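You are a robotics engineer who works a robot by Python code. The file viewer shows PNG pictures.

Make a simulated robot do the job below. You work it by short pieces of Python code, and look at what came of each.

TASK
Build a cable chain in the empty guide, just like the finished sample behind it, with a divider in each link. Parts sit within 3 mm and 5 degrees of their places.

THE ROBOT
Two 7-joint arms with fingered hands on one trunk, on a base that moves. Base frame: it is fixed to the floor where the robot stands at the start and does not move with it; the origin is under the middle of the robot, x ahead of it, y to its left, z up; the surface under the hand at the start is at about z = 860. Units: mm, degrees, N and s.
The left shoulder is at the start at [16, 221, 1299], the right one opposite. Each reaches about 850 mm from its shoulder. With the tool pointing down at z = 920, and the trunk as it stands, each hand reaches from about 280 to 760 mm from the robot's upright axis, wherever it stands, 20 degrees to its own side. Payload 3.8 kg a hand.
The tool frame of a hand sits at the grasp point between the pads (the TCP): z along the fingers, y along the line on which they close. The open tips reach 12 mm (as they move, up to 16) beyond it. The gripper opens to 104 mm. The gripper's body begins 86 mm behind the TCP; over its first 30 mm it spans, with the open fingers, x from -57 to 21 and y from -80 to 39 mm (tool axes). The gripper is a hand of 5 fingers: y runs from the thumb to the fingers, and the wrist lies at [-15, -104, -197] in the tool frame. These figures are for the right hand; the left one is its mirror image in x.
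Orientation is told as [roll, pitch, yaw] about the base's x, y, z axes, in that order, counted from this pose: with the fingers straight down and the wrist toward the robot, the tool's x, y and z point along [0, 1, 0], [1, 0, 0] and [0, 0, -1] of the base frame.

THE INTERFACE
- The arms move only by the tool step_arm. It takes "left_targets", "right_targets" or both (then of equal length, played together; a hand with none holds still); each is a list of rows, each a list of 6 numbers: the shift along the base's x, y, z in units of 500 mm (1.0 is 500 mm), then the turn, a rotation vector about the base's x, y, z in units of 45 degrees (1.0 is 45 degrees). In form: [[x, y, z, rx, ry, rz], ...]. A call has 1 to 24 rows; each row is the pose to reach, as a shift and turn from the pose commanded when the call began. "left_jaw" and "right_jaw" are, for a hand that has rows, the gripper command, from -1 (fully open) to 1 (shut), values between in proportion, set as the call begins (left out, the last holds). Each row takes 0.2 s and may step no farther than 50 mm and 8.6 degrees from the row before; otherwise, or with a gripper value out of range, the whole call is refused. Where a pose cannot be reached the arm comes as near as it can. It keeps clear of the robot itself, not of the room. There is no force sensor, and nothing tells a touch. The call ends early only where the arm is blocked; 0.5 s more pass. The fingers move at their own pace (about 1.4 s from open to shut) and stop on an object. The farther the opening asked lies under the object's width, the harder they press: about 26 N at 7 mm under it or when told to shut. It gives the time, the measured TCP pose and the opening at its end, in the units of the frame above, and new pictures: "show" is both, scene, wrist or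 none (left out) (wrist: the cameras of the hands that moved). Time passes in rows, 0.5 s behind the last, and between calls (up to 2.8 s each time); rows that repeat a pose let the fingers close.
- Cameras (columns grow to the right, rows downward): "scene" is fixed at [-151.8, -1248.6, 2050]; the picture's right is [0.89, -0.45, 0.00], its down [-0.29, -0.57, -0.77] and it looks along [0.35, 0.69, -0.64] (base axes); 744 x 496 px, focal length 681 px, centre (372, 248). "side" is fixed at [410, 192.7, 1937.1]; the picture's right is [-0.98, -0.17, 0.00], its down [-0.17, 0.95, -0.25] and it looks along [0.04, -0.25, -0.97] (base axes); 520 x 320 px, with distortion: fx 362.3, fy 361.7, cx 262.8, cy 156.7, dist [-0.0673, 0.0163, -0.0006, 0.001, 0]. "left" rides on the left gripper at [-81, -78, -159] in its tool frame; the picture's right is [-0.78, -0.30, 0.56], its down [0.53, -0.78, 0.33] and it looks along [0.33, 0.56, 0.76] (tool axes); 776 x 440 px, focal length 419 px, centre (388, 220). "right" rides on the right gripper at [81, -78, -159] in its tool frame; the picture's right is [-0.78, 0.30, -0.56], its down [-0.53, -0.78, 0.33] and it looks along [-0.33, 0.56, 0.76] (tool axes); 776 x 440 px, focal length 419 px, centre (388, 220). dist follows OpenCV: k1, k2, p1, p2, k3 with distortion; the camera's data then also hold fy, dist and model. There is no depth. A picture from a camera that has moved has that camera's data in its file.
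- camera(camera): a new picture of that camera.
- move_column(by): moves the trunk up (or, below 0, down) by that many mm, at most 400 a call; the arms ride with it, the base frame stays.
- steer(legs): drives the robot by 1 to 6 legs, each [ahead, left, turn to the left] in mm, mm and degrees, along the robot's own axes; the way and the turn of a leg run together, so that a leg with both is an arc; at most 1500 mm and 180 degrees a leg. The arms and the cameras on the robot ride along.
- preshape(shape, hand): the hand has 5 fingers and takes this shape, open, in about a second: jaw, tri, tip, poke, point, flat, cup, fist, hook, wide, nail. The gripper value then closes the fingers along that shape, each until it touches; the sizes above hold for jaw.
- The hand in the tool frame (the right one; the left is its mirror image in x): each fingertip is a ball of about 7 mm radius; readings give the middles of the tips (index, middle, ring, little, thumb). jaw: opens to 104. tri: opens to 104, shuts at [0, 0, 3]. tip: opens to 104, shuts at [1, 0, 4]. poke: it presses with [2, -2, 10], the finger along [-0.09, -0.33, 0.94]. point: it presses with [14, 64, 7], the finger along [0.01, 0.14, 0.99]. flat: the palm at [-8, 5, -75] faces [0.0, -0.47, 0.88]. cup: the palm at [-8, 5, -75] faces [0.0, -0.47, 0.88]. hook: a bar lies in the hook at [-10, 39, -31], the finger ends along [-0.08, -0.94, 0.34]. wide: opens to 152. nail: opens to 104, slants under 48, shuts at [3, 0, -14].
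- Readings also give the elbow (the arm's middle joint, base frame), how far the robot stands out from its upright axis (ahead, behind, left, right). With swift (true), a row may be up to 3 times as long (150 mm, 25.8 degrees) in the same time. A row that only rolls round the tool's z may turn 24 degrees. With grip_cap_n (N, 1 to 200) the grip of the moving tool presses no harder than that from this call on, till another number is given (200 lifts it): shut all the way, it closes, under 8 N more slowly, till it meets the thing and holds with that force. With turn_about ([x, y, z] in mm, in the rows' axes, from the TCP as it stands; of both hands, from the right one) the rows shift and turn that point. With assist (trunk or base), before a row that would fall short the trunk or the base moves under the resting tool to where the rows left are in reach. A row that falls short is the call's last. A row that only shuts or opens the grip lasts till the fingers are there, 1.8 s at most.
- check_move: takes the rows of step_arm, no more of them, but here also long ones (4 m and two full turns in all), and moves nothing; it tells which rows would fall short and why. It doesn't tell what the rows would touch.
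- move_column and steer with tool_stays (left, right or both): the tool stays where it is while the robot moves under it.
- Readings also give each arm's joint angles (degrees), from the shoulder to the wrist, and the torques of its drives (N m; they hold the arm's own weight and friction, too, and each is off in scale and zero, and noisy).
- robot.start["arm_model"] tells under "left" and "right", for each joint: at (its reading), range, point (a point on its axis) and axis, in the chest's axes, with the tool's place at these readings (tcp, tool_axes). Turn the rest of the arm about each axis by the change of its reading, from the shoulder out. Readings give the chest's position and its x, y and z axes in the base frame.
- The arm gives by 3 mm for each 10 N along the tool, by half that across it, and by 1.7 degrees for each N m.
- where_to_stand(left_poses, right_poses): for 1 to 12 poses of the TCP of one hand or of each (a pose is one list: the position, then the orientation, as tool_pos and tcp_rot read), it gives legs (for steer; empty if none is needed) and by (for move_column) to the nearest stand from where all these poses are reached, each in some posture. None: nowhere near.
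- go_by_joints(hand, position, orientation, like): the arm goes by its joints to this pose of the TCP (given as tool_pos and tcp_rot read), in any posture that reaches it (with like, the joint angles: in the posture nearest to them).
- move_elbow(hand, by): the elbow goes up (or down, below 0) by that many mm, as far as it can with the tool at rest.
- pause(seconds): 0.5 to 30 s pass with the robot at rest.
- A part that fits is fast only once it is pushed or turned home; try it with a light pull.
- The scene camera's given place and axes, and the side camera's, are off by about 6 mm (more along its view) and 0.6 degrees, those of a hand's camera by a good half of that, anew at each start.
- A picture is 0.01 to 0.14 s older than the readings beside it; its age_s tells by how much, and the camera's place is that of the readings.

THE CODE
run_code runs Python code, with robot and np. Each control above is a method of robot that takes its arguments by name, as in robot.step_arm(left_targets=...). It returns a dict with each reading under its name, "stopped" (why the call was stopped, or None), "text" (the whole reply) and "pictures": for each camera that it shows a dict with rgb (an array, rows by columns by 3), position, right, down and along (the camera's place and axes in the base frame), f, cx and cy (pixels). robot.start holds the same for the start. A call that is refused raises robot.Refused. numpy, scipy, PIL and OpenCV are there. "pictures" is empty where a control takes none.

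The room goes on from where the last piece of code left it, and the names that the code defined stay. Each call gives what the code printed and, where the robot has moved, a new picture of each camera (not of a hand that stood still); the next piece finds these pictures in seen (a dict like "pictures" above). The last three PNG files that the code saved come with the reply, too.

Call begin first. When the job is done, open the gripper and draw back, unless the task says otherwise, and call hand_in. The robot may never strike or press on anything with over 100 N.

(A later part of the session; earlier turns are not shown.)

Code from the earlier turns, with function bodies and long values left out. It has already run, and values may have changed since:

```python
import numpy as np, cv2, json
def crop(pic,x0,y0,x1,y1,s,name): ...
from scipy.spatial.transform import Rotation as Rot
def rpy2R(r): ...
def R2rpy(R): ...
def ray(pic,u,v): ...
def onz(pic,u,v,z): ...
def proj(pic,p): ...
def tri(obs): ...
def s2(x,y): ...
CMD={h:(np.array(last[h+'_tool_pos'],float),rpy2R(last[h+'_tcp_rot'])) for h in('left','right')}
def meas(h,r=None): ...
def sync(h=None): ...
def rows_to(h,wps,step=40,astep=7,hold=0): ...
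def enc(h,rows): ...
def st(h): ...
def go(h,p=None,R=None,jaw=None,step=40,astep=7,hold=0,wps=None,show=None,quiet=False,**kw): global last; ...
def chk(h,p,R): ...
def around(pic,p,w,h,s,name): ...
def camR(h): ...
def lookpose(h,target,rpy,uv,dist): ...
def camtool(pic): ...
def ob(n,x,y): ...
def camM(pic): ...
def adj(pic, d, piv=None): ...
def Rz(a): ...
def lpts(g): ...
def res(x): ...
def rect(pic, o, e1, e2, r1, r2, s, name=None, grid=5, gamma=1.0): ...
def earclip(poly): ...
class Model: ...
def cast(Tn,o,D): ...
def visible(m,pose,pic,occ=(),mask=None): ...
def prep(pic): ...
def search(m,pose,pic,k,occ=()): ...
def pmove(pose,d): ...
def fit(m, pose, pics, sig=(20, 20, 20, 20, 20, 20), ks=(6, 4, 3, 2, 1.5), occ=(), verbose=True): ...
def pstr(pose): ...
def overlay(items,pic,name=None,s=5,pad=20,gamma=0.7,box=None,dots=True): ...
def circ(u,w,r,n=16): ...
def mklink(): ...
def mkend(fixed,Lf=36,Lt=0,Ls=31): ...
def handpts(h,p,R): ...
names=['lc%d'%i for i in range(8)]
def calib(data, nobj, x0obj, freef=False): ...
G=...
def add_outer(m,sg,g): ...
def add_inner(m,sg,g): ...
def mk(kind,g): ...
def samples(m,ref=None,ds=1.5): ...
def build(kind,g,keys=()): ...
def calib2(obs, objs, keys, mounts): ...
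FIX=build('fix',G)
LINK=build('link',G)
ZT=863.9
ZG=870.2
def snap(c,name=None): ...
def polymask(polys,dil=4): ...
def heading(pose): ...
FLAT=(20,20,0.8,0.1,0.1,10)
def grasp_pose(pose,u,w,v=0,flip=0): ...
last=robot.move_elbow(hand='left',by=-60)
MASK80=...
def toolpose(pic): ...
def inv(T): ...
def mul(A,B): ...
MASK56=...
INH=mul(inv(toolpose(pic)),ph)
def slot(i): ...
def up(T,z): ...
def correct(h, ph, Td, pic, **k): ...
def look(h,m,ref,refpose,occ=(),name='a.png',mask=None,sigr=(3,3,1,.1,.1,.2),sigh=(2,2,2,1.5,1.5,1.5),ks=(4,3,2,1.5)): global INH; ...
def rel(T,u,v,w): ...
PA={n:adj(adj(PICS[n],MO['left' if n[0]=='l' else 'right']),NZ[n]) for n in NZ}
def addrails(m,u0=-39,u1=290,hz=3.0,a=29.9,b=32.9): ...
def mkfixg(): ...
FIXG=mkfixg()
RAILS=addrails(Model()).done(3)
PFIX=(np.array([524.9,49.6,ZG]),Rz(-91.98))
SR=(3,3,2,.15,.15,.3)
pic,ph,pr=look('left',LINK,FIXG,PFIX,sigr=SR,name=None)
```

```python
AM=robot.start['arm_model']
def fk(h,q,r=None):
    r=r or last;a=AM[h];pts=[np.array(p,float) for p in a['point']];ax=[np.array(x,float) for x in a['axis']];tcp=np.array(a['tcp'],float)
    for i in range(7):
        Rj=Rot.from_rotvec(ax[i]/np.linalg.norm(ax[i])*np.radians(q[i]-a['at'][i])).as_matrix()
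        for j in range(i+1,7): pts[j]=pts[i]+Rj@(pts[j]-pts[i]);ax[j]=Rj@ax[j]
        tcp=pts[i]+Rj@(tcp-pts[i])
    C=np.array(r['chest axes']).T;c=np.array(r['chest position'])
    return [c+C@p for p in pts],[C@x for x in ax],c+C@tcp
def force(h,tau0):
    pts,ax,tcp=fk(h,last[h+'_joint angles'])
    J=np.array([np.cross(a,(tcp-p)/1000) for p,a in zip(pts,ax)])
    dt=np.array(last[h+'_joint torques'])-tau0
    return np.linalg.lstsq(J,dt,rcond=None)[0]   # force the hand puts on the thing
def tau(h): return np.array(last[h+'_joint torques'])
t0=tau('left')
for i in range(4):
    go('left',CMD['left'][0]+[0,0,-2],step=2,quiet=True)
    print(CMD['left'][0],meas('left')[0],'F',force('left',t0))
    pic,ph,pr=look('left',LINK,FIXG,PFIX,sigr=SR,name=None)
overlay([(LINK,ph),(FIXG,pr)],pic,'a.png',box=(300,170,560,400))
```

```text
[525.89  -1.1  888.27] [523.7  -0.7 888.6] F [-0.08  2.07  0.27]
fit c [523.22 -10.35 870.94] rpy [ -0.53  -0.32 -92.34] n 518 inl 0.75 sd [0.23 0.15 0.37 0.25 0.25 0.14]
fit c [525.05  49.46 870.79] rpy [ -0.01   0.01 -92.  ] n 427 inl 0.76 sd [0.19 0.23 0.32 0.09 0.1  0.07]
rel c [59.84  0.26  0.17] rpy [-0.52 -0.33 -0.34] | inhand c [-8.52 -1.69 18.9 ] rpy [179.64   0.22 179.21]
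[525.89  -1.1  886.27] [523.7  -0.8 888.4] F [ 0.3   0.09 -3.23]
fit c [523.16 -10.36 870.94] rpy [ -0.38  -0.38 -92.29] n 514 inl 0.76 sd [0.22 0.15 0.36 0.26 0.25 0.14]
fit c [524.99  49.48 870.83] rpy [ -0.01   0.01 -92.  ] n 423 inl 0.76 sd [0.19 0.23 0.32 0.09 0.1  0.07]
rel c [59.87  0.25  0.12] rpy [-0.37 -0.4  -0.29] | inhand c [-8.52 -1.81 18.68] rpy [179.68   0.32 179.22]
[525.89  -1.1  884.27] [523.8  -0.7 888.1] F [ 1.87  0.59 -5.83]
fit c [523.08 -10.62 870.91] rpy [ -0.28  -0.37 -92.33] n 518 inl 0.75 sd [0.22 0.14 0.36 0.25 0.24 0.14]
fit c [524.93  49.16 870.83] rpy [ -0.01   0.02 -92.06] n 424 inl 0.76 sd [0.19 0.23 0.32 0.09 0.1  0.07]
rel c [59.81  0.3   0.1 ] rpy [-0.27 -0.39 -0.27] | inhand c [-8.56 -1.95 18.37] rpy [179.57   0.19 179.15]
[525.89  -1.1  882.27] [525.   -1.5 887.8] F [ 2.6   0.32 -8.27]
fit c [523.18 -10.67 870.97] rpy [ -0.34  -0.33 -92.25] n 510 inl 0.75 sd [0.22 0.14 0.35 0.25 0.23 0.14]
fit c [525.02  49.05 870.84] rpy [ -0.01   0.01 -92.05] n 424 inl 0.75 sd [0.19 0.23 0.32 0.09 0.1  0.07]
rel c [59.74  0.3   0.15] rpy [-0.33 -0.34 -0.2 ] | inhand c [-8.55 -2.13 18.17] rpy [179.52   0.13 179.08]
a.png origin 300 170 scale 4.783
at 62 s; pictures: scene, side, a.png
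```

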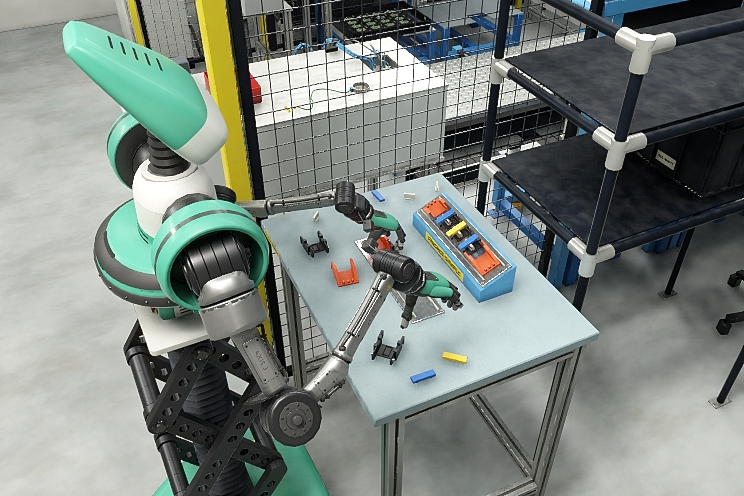

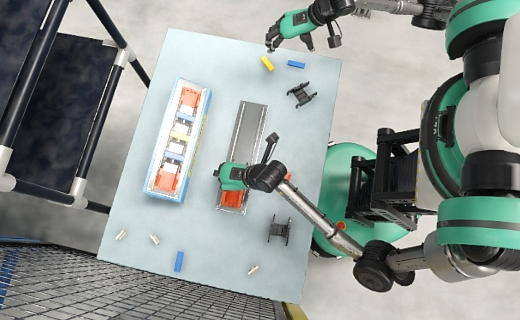

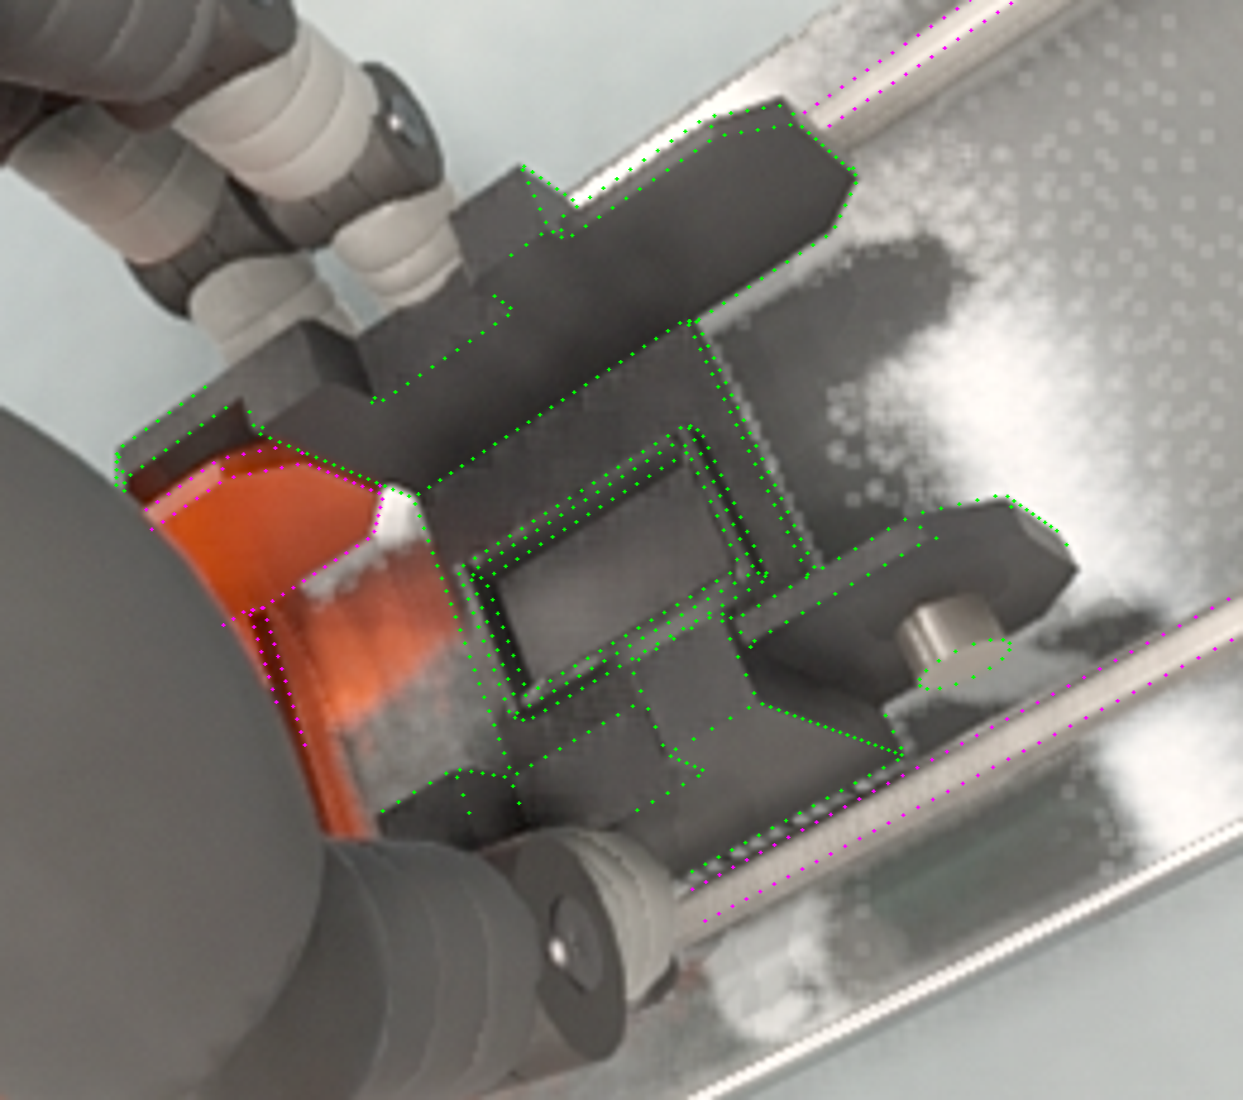

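```python
for dz in(6,2.5,2.5):
    go('left',CMD['left'][0]+[0,0,dz],step=3,quiet=True)
    print(CMD['left'][0],meas('left')[0],'F',force('left',t0))
    pic,ph,pr=look('left',LINK,FIXG,PFIX,sigr=SR,name=None)
```

```text
[525.89  -1.1  888.27] [525.   -1.5 888.2] F [-1.45  1.88 -0.24]
fit c [522.75 -10.59 872.01] rpy [ -0.4   -0.27 -92.15] n 506 inl 0.78 sd [0.21 0.14 0.35 0.25 0.23 0.14]
fit c [524.69  49.29 871.6 ] rpy [ -0.    -0.01 -91.98] n 422 inl 0.76 sd [0.19 0.23 0.32 0.09 0.1  0.07]
rel c [59.91  0.13  0.39] rpy [-0.4  -0.26 -0.17] | inhand c [-8.5  -2.2  18.24] rpy [179.68   0.15 179.14]
[525.89  -1.1  890.77] [525.5  -1.  888.2] F [-2.98  1.74  3.3 ]
fit c [522.74 -10.67 872.04] rpy [ -0.5   -0.48 -92.28] n 512 inl 0.76 sd [0.22 0.15 0.36 0.25 0.24 0.14]
fit c [524.72  49.29 871.61] rpy [ -0.    -0.01 -91.97] n 426 inl 0.76 sd [0.19 0.23 0.32 0.09 0.1  0.07]
rel c [59.99  0.08  0.42] rpy [-0.5  -0.47 -0.31] | inhand c [-8.57 -2.11 18.56] rpy [179.67   0.42 179.27]
[525.89  -1.1  893.27] [524.9  -1.5 891.3] F [-1.47  2.24  3.88]
fit c [522.54  -9.71 874.49] rpy [ -0.44  -1.54 -92.49] n 519 inl 0.76 sd [0.21 0.14 0.34 0.25 0.24 0.13]
fit c [524.7   50.57 871.01] rpy [ -0.01   0.03 -92.07] n 437 inl 0.80 sd [0.18 0.24 0.32 0.09 0.1  0.06]
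rel c [60.31  0.01  3.51] rpy [-0.43 -1.57 -0.42] | inhand c [-8.88 -2.06 18.44] rpy [179.71   1.48 179.33]
at 63 s; pictures: scene, left, side
```

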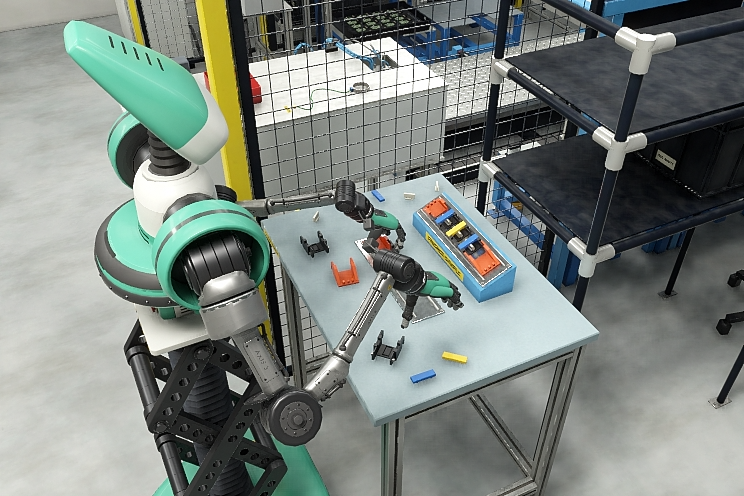

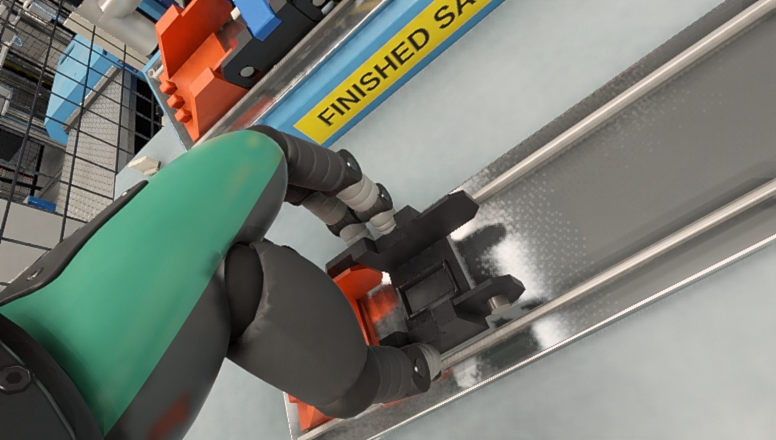

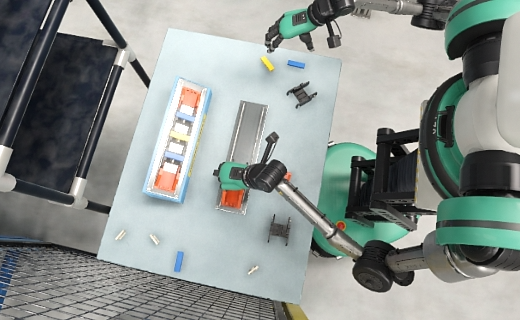

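```python
for dz in(2,2):
    go('left',CMD['left'][0]+[0,0,dz],step=3,quiet=True)
    print(CMD['left'][0],meas('left')[0],'F',force('left',t0))
    pic,ph,pr=look('left',LINK,FIXG,PFIX,sigr=SR,name=None,sigh=(2,2,2,3,3,3))
    print('slot centre',mul(inv(pr),rel(ph,-30,0,14))[0])
overlay([(LINK,ph),(FIXG,pr)],pic,'a.png',box=(300,170,560,400))
```

```text
[525.89  -1.1  895.27] [525.5  -1.1 895.8] F [-1.49  1.33  3.41]
fit c [522.17 -11.39 876.37] rpy [ -0.61  -1.39 -92.57] n 521 inl 0.80 sd [0.21 0.15 0.35 0.27 0.25 0.13]
fit c [524.25  49.02 870.01] rpy [ -0.01   0.01 -91.95] n 450 inl 0.80 sd [0.17 0.24 0.33 0.09 0.1  0.06]
rel c [60.45 -0.03  6.37] rpy [-0.6  -1.41 -0.63] | inhand c [-8.73 -2.18 18.46] rpy [179.57   1.29 179.56]
slot centre [30.12  0.44 19.63]
[525.89  -1.1  897.27] [526.1  -2.  895.9] F [-1.82  0.72  3.67]
fit c [522.73 -10.94 878.54] rpy [ -0.6   -1.48 -92.69] n 530 inl 0.79 sd [0.2  0.14 0.34 0.26 0.24 0.13]
fit c [524.89  49.47 870.39] rpy [ -0.01   0.01 -92.03] n 448 inl 0.78 sd [0.17 0.24 0.33 0.09 0.1  0.06]
rel c [60.44 -0.02  8.16] rpy [-0.59 -1.5  -0.65] | inhand c [-8.72 -2.21 18.4 ] rpy [179.52   1.4  179.58]
slot centre [30.09  0.47 21.37]
a.png origin 300 170 scale 4.783
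at 65 s; pictures: scene, left, side, a.png
```

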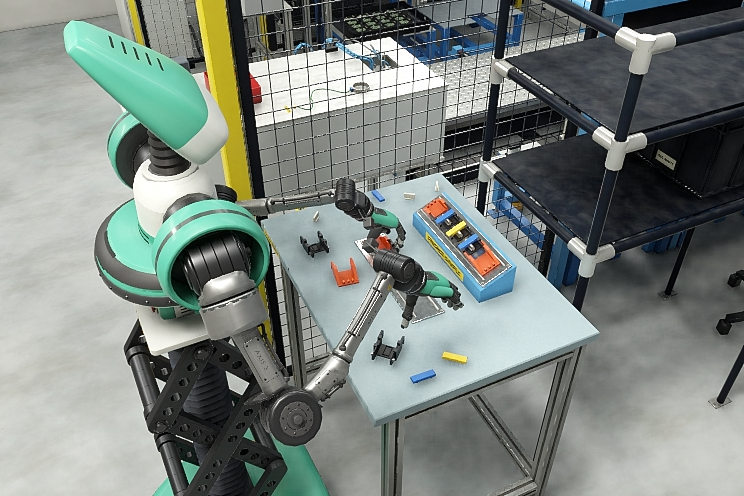

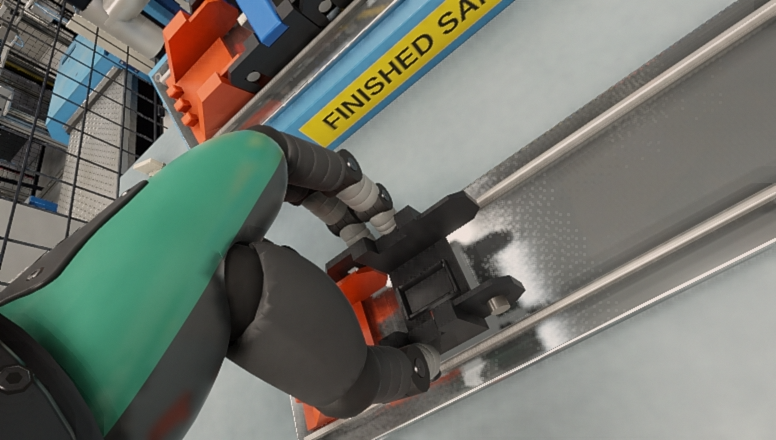

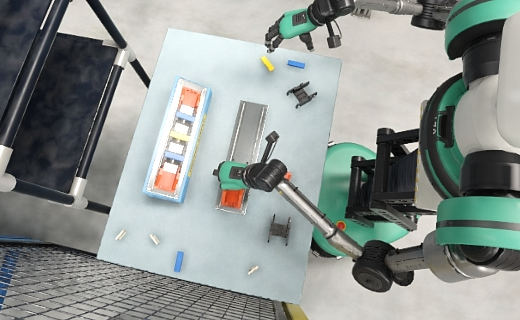

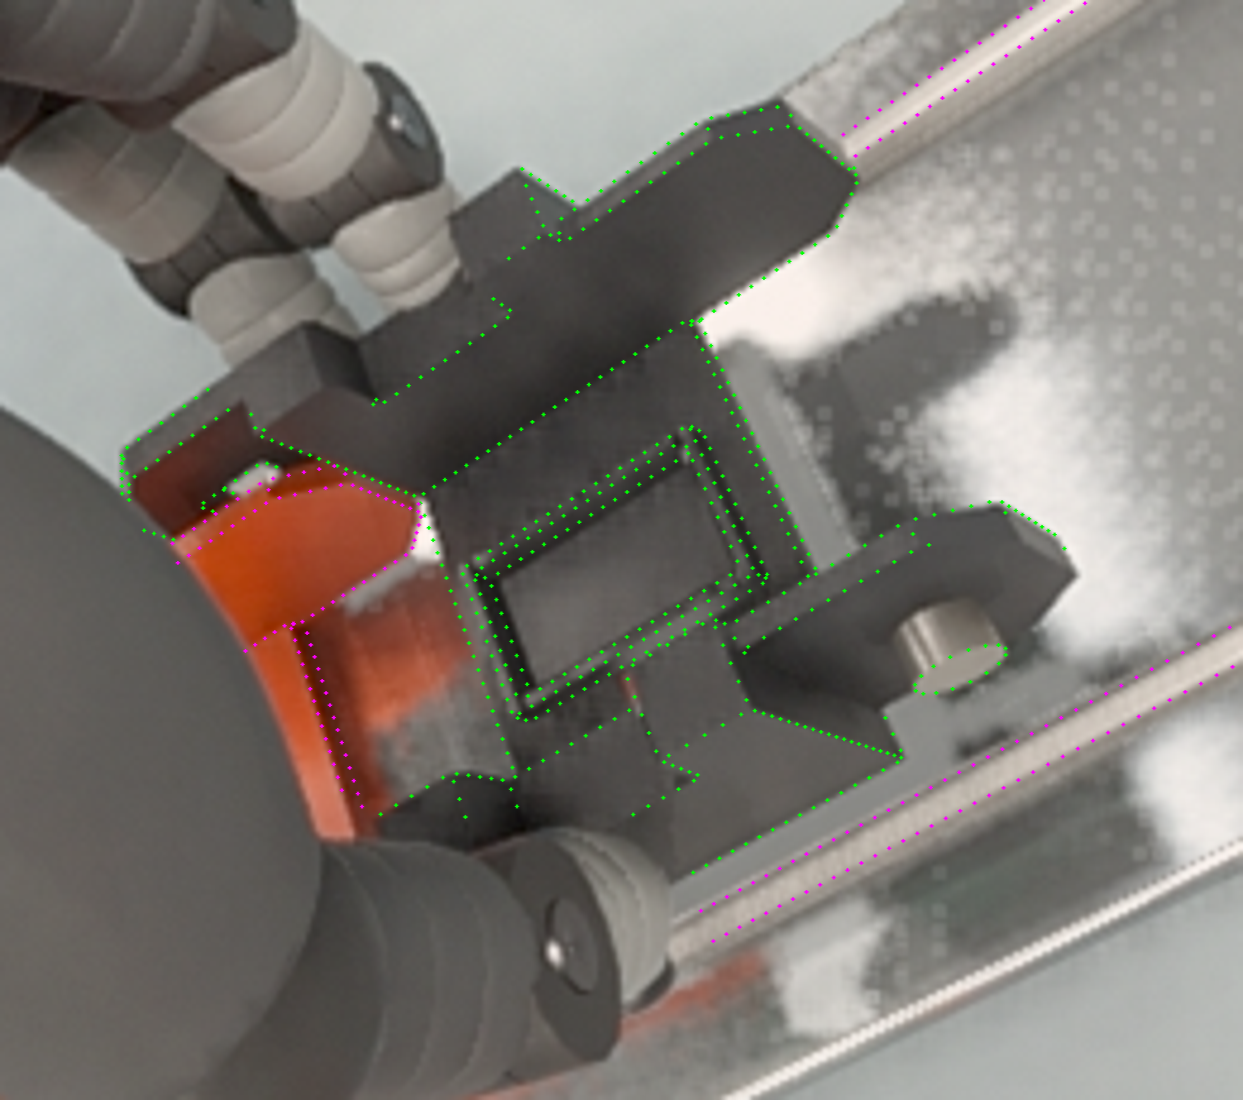

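```python
def probe(h,m,ref,refpose,dz,t0,pt=(-30,0,14),step=3,**k):
    global INH
    go(h,CMD[h][0]+[0,0,dz],step=step,quiet=True)
    pic=snap(h);pic['mask']=k.get('mask',MASK56.get(h))
    ph=fit(m,mul(toolpose(pic),INH),pic,sig=(2,2,2,3,3,3),ks=(4,3,2,1.5),occ=[(ref,refpose)],verbose=False)
    pr=fit(ref,refpose,pic,sig=SR,ks=(3,2,1.5),occ=[(m,ph)],verbose=False)
    INH=mul(inv(toolpose(pic)),ph);r=mul(inv(pr),ph)
    print('cmdz %.1f'%CMD[h][0][2],'F',force(h,t0),'rel',pstr(r),'pt',mul(r,(np.array(pt),np.eye(3)))[0],'inh',INH[0])
    return pic,ph,pr
for dz in(-3,-2,-1,-1,-1,-1,-3,-3,-3,-3):
    pic,ph,pr=probe('left',LINK,FIXG,PFIX,dz,t0)
```

```text
cmdz 894.3 F [-0.77 -0.18  0.74] rel c [59.9   0.37  5.19] rpy [-0.6  -0.09 -0.57] pt [29.88  0.81 19.15] inh [-8.33 -2.2  18.59]
cmdz 892.3 F [-0.81 -0.31  0.56] rel c [59.77  0.27  2.63] rpy [-0.61  0.05 -0.55] pt [29.78  0.71 16.66] inh [-8.29 -2.19 18.56]
cmdz 891.3 F [-0.23  1.61  1.17] rel c [59.73  0.37  2.25] rpy [-0.7  -0.21 -0.53] pt [29.68  0.82 16.14] inh [-8.39 -2.22 18.6 ]
cmdz 890.3 F [ 0.33  1.09 -0.42] rel c [59.36  0.69  1.24] rpy [-0.7  -0.12 -0.31] pt [29.33  1.02 15.18] inh [-8.48 -2.19 18.61]
cmdz 889.3 F [-0.28  1.65  0.36] rel c [59.85  0.12  1.39] rpy [-0.68 -0.11 -0.22] pt [29.82  0.41 15.33] inh [-8.54 -2.21 18.58]
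cmdz 888.3 F [-3.27  3.45  0.32] rel c [59.4   0.74 -0.66] rpy [-0.39 -0.27 -0.26] pt [29.34  0.97 13.2 ] inh [-8.64 -2.06 18.54]
cmdz 885.3 F [ 2.04  1.28 -5.27] rel c [59.28  0.89 -0.8 ] rpy [-0.26 -0.3  -0.2 ] pt [29.2   1.06 13.05] inh [-8.6  -2.28 18.24]
cmdz 882.3 F [ 3.04  0.82 -9.59] rel c [59.3   0.87 -0.69] rpy [-0.29 -0.28 -0.03] pt [29.23  0.95 13.17] inh [-8.18 -2.48 18.14]
cmdz 879.3 F [  2.84  -1.18 -14.41] rel c [59.36  0.83 -0.59] rpy [-0.36 -0.23 -0.11] pt [29.3   0.97 13.29] inh [-7.85 -2.69 17.81]
cmdz 876.3 F [ -0.02  -1.73 -17.43] rel c [59.9   0.22  0.26] rpy [-0.31 -0.33 -0.25] pt [29.82  0.42 14.09] inh [-8.22 -3.28 17.31]
at 70 s; pictures: scene, left, side
```

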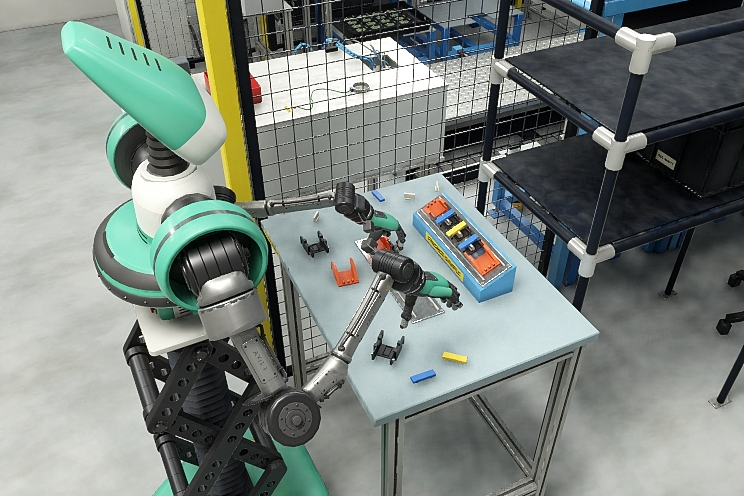

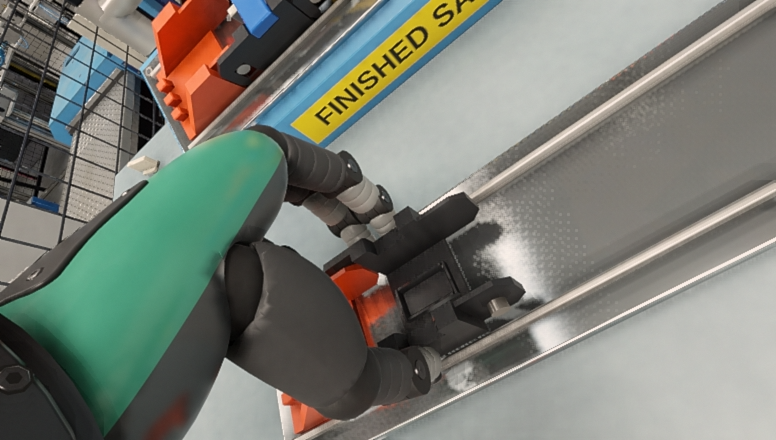

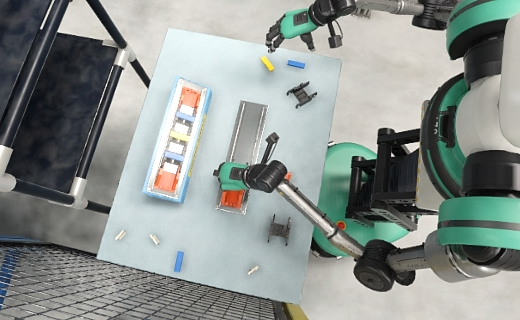

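```python
for dz in(11,1.5,1,1,1,1):
    pic,ph,pr=probe('left',LINK,FIXG,PFIX,dz,t0)
```

```text
cmdz 887.3 F [-5.24  2.58  1.05] rel c [60.12 -0.13  0.39] rpy [-0.26 -0.32 -0.62] pt [30.04  0.26 14.22] inh [-8.83 -2.97 18.22]
cmdz 888.8 F [-1.08  0.66 -0.84] rel c [60.09 -0.31  0.28] rpy [-0.24 -0.29 -0.68] pt [30.02  0.11 14.12] inh [-8.78 -2.82 18.37]
cmdz 889.8 F [-3.58  1.74  1.85] rel c [59.99 -0.71  0.31] rpy [-0.12 -0.34 -0.64] pt [29.91 -0.35 14.13] inh [-8.73 -2.63 18.72]
cmdz 890.8 F [-1.5   0.14  2.12] rel c [60.16 -0.67  0.45] rpy [-0.19 -0.61 -0.72] pt [30.01 -0.24 14.13] inh [-8.77 -2.72 18.72]
cmdz 891.8 F [-2.27  0.7   3.26] rel c [60.22 -0.76  2.59] rpy [-0.53 -0.95 -0.65] pt [29.99 -0.29 16.09] inh [-8.86 -2.99 18.45]
cmdz 892.8 F [-2.67  0.74  2.07] rel c [60.25 -1.23  4.78] rpy [-0.53 -1.15 -0.67] pt [29.98 -0.75 18.18] inh [-8.98 -3.06 18.27]
at 73 s; pictures: scene, left, side
```

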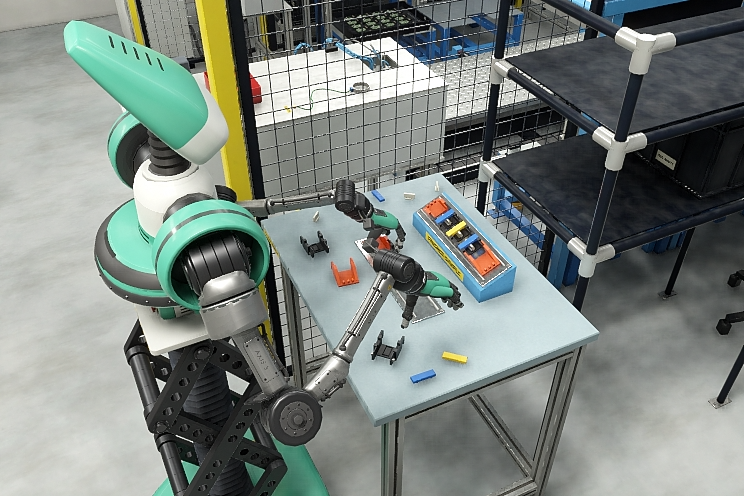

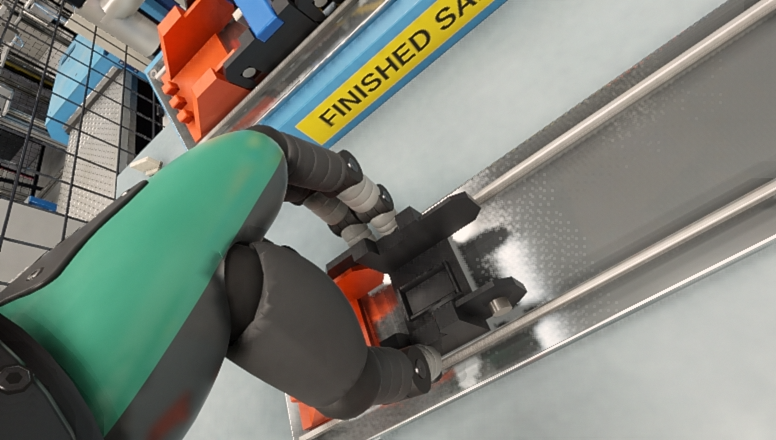

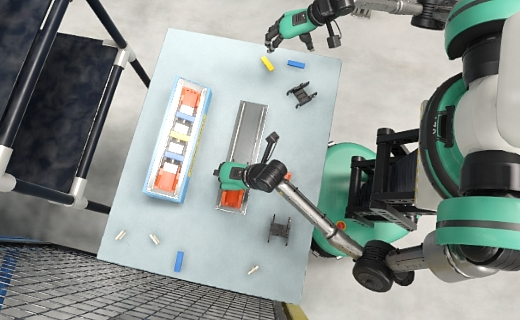

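```python
CMDp=CMD['left'][0]
go('left',CMDp+[0.7,0.2,-3],Rz(0.5)@CMD['left'][1],step=3,quiet=True)
pic,ph,pr=probe('left',LINK,FIXG,PFIX,-7,t0)
pic,ph,pr=probe('left',LINK,FIXG,PFIX,4.5,t0)
go('left',jaw=-0.4,hold=2)
go('left',CMD['left'][0]+[0,0,45],step=12)
go('left',[500,90,960],[0,0,-3])
def chaincheck(h,n,mask=None,name='a.png',extra=(),box=None):
    pic=snap(h);pic['mask']=MASK80[h] if mask is None else mask
    items=[(LINK,slot(i)) for i in range(1,n+1)]+list(extra)
    pr=fit(FIXG,PFIX,pic,sig=SR,ks=(4,3,2,1.5),occ=items);out=[]
    for i,(m,p) in enumerate(items):
        p=mul(pr,mul(inv(PFIX),p))
        q=fit(m,p,pic,sig=(3,3,2,2,2,2),ks=(4,3,2,1.5),occ=[(FIXG,pr)]+items[:i]+items[i+1:],verbose=False);out.append((m,q));print(i+1,pstr(mul(inv(pr),q)))
    if name: overlay(out+[(FIXG,pr)],pic,name,box=box)
    return pic,pr,out
pic,pr,out=chaincheck('left',1,box=(420,60,776,330))
```

```text
cmdz 882.8 F [ 1.21 -1.28 -8.47] rel c [59.92  0.15  0.17] rpy [-0.25 -0.36 -0.32] pt [29.83  0.37 13.98] inh [-8.55 -3.24 17.77]
cmdz 887.3 F [-2.36  0.42 -1.47] rel c [59.95  0.16  0.2 ] rpy [-0.37 -0.42 -0.35] pt [29.85  0.43 13.98] inh [-8.6  -3.27 18.  ]
left pos [526.7  -0.9 886.5] rpy [ 0.   0.  -2.5] err [ 0.11 -0.   -0.77] w 72.1 q [21.7, 17.1, -31.4, 93.5, 7.1, -69.8, 30.5] elb [136.7, 181.5, 1045.4] t 77.6
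left pos [526.7  -1.2 931.9] rpy [ 0.  -0.1 -2.5] err [ 0.11 -0.3  -0.37] w 72.1 q [23.9, 17.4, -30.0, 98.7, 8.9, -76.8, 29.6] elb [149.7, 180.3, 1046.6] t 78.8
left pos [499.9  91.9 960.8] rpy [-0.1 -0.1 -3.2] err [-0.1  1.9  0.8] w 72.1 q [17.0, 30.4, -19.8, 110.4, 20.8, -78.2, 24.4] elb [113.5, 247.4, 1059.8] t 79.8
fit c [523.32  48.54 870.69] rpy [ -0.03   0.03 -92.08] n 737 inl 0.84 sd [0.16 0.1  0.33 0.09 0.09 0.06]
1 c [59.62 -0.11  0.47] rpy [-0.59 -0.16 -0.12]
a.png origin 420 60 scale 3.652
at 80 s; pictures: scene, left, side, a.png
```

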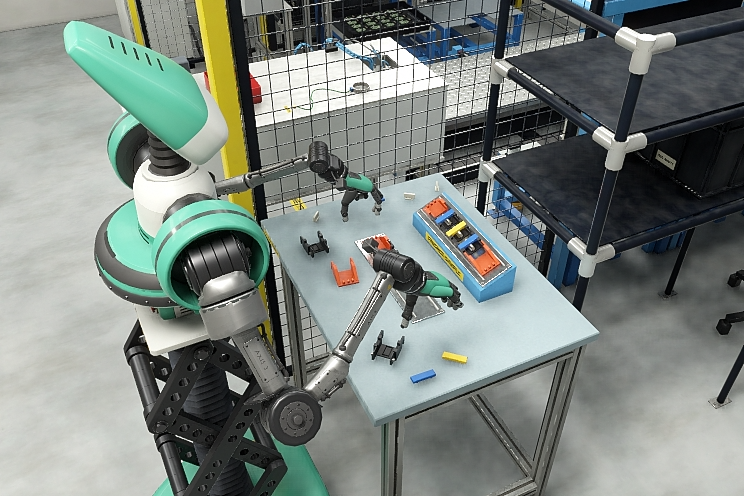

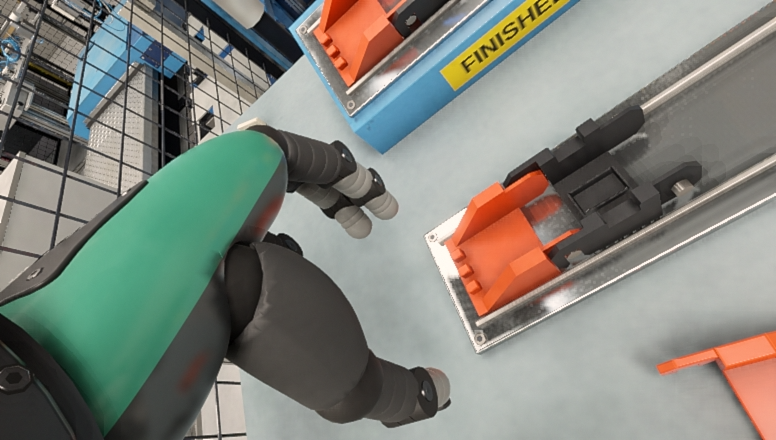

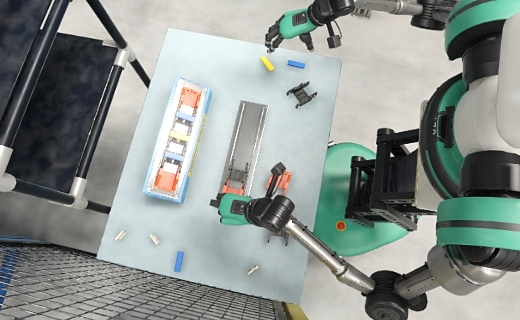

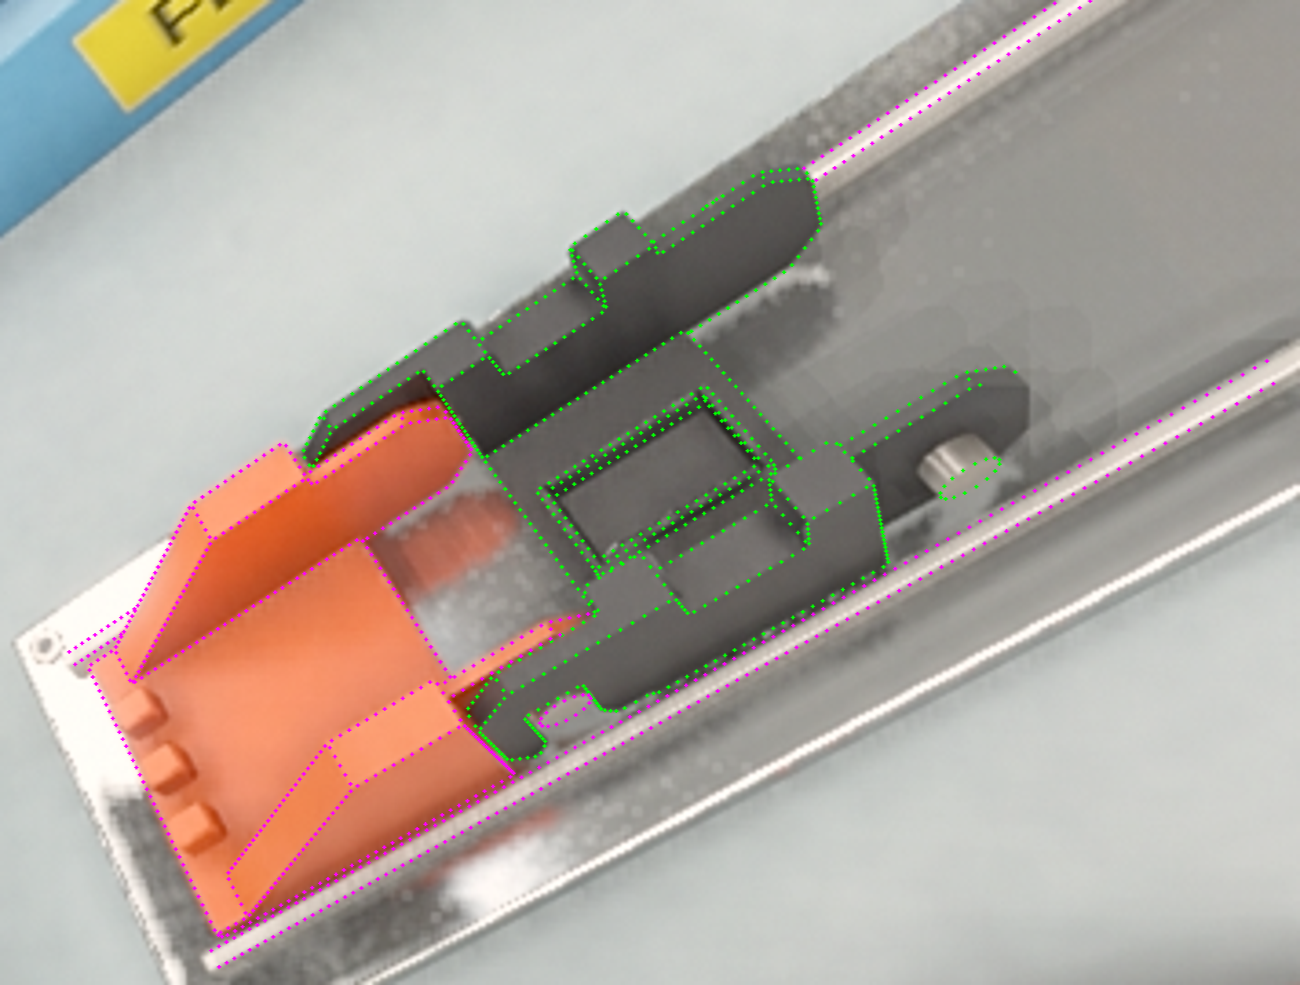

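```python
print(chk('left',[375,140,950],[0,0,0]).split('\n')[0])
go('left',[385,150,950],[0,0,0])
pic=snap('left');pic['mask']=MASK80['left']
best=None
pN=fit(LINK,(np.array([373,136,ZT]),Rz(-93)),pic,sig=FLAT,ks=(12,10,7,4,3,2,1.5))
overlay([(LINK,pN)],pic,'a.png')
```

```text
every row is in reach
left pos [384.9 151.3 951.3] rpy [ 0.2 -0.4 -0.2] err [-0.1  1.3  1.3] w 72.1 q [-13.9, 42.1, -1.7, 132.0, 23.7, -72.9, 28.9] elb [-9.6, 307.8, 1081.6] t 81.2
fit c [374.91 128.59 864.61] rpy [ -0.01  -0.   -90.37] n 721 inl 0.80 sd [0.11 0.11 0.33 0.07 0.07 0.12]
a.png origin 403 217 scale 5
at 81 s; pictures: scene, left, side, a.png
```

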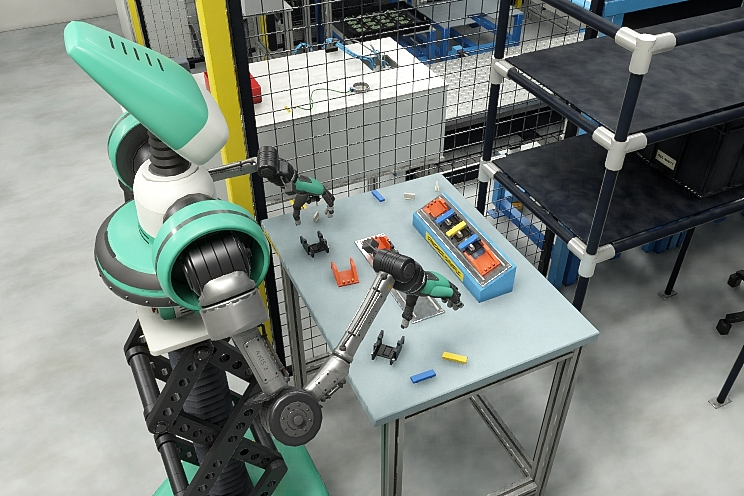

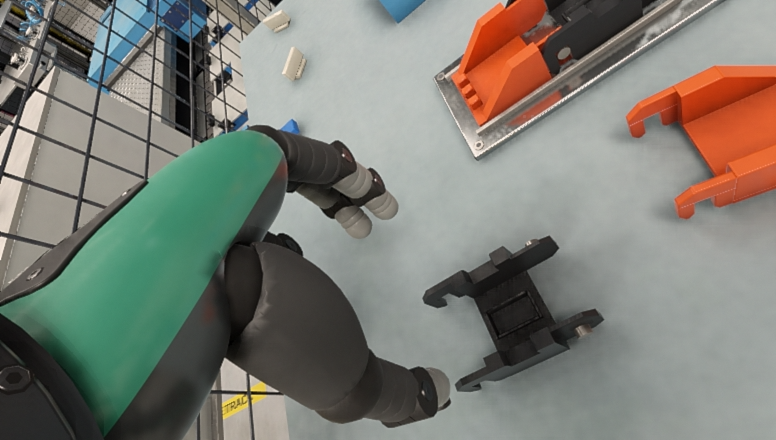

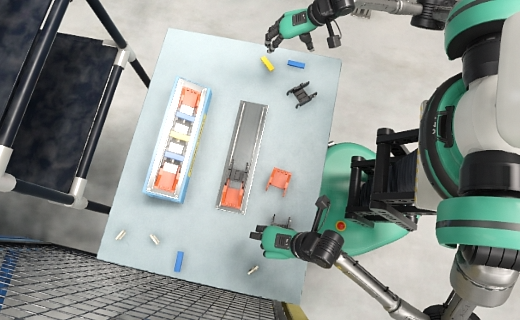

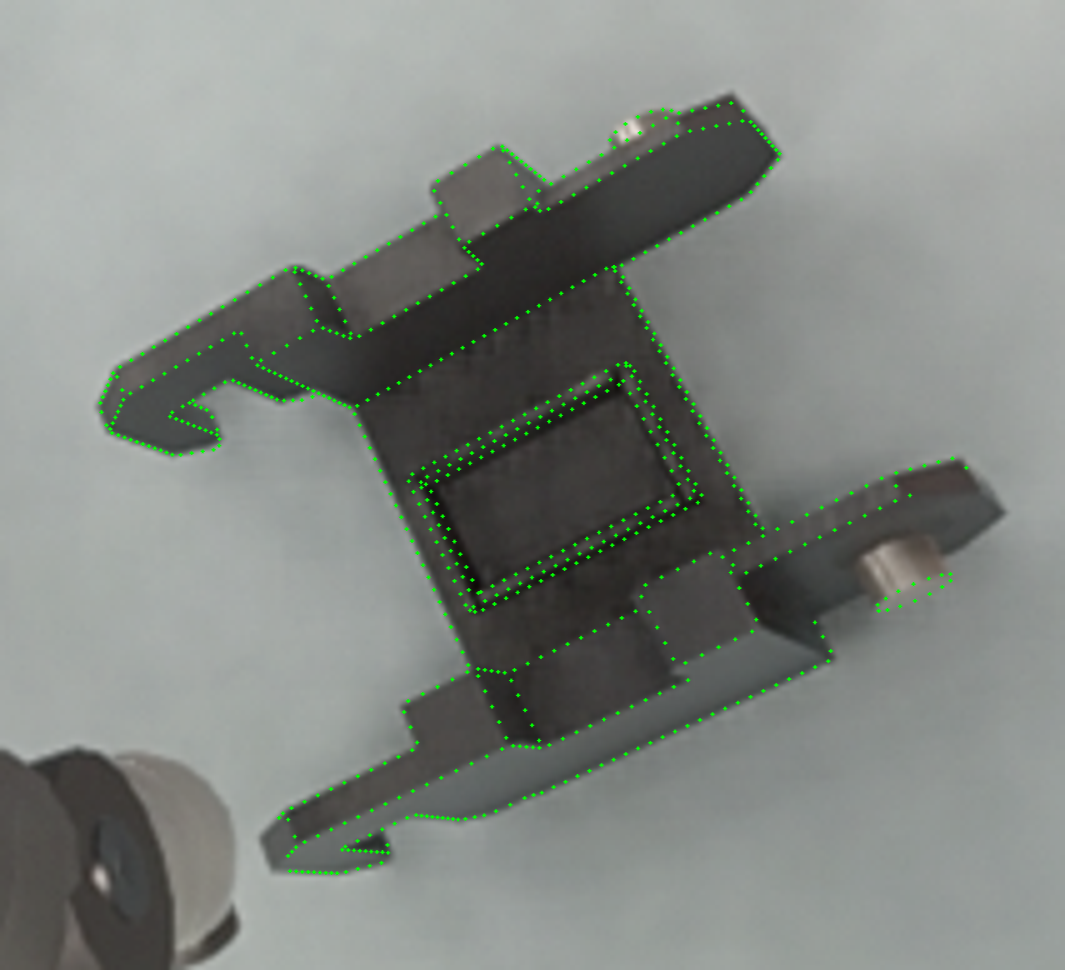

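```python
def pick(h,m,pose,u=-8,w=19,v=0,jaw=-0.4,cap=25,lift=50,flip=0,mask=None,hmask=None,pre=25):
    global INH
    gp,gR=grasp_pose(pose,u,w,v,flip)
    if not go(h,gp+[0,0,55],gR,jaw=jaw,quiet=True): return False
    if not go(h,gp+[0,0,pre],gR,step=15,quiet=True): return False
    pic=snap(h);pic['mask']=MASK80[h] if mask is None else mask;p2=fit(m,pose,pic,sig=FLAT)
    if np.linalg.norm(p2[0]-pose[0])>3: print('moved?');overlay([(m,p2)],pic,'a.png');return False
    gp2,gR=grasp_pose(p2,u,w,v,flip);gp=CMD[h][0]+gp2-pic['pt'];gp[2]=(gp[2]+gp2[2])/2
    if not go(h,gp,gR,step=12): return False
    go(h,jaw=1,hold=2,grip_cap_n=cap);print(last[h+'_fingertips'])
    go(h,gp+[0,0,lift],gR,step=12)
    pic=snap(h);pic['mask']=MASK56[h] if hmask is None else hmask
    exp=mul(inv((gp2,gR)),p2)
    ph=fit(m,mul(toolpose(pic),exp),pic,sig=(5,5,5,5,5,5))
    INH=mul(inv(toolpose(pic)),ph);print(pstr(exp),pstr(INH))
    overlay([(m,ph)],pic,'a.png');return True
pick('left',LINK,pN)
```

```text
fit c [374.23 126.54 864.49] rpy [ -0.03  -0.01 -90.41] n 685 inl 0.78 sd [0.13 0.12 0.28 0.07 0.07 0.1 ]
left pos [373.6 135.9 882.8] rpy [ 0.1  0.  -0.7] err [-1.54  2.17 -0.49] w 72.1 q [-17.4, 38.2, -8.2, 125.8, 14.9, -63.5, 29.6] elb [-27.8, 284.6, 1069.7] t 83.8
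left pos [373.6 135.9 883. ] rpy [ 0.1  0.  -0.7] err [-1.54  2.17 -0.29] w 45.9 q [-17.4, 38.2, -8.2, 125.8, 14.9, -63.5, 29.6] elb [-27.8, 284.6, 1069.7] t 85.7
[[-7.9, 32.0, 4.8], [8.4, 32.3, 3.6], [24.8, -7.2, -62.8], [35.8, -8.4, -68.1], [-0.6, -32.4, 2.6]]
left pos [374.3 135.1 933. ] rpy [ 0.1 -0.1 -0.7] err [-0.84  1.37 -0.29] w 45.8 q [-15.3, 40.1, -5.1, 132.1, 19.2, -71.5, 29.8] elb [-17.9, 294.4, 1073.1] t 87.2
fit c [374.24 126.71 915.66] rpy [ -0.07   0.12 -90.28] n 536 inl 0.78 sd [0.2  0.16 0.35 0.26 0.22 0.11]
c [-8.   -0.01 19.  ] rpy [179.97   0.01 180.  ] c [-7.38 -0.57 18.47] rpy [179.93   0.07 179.55]
a.png origin 302 171 scale 5
at 87 s; pictures: scene, left, side, a.png
```

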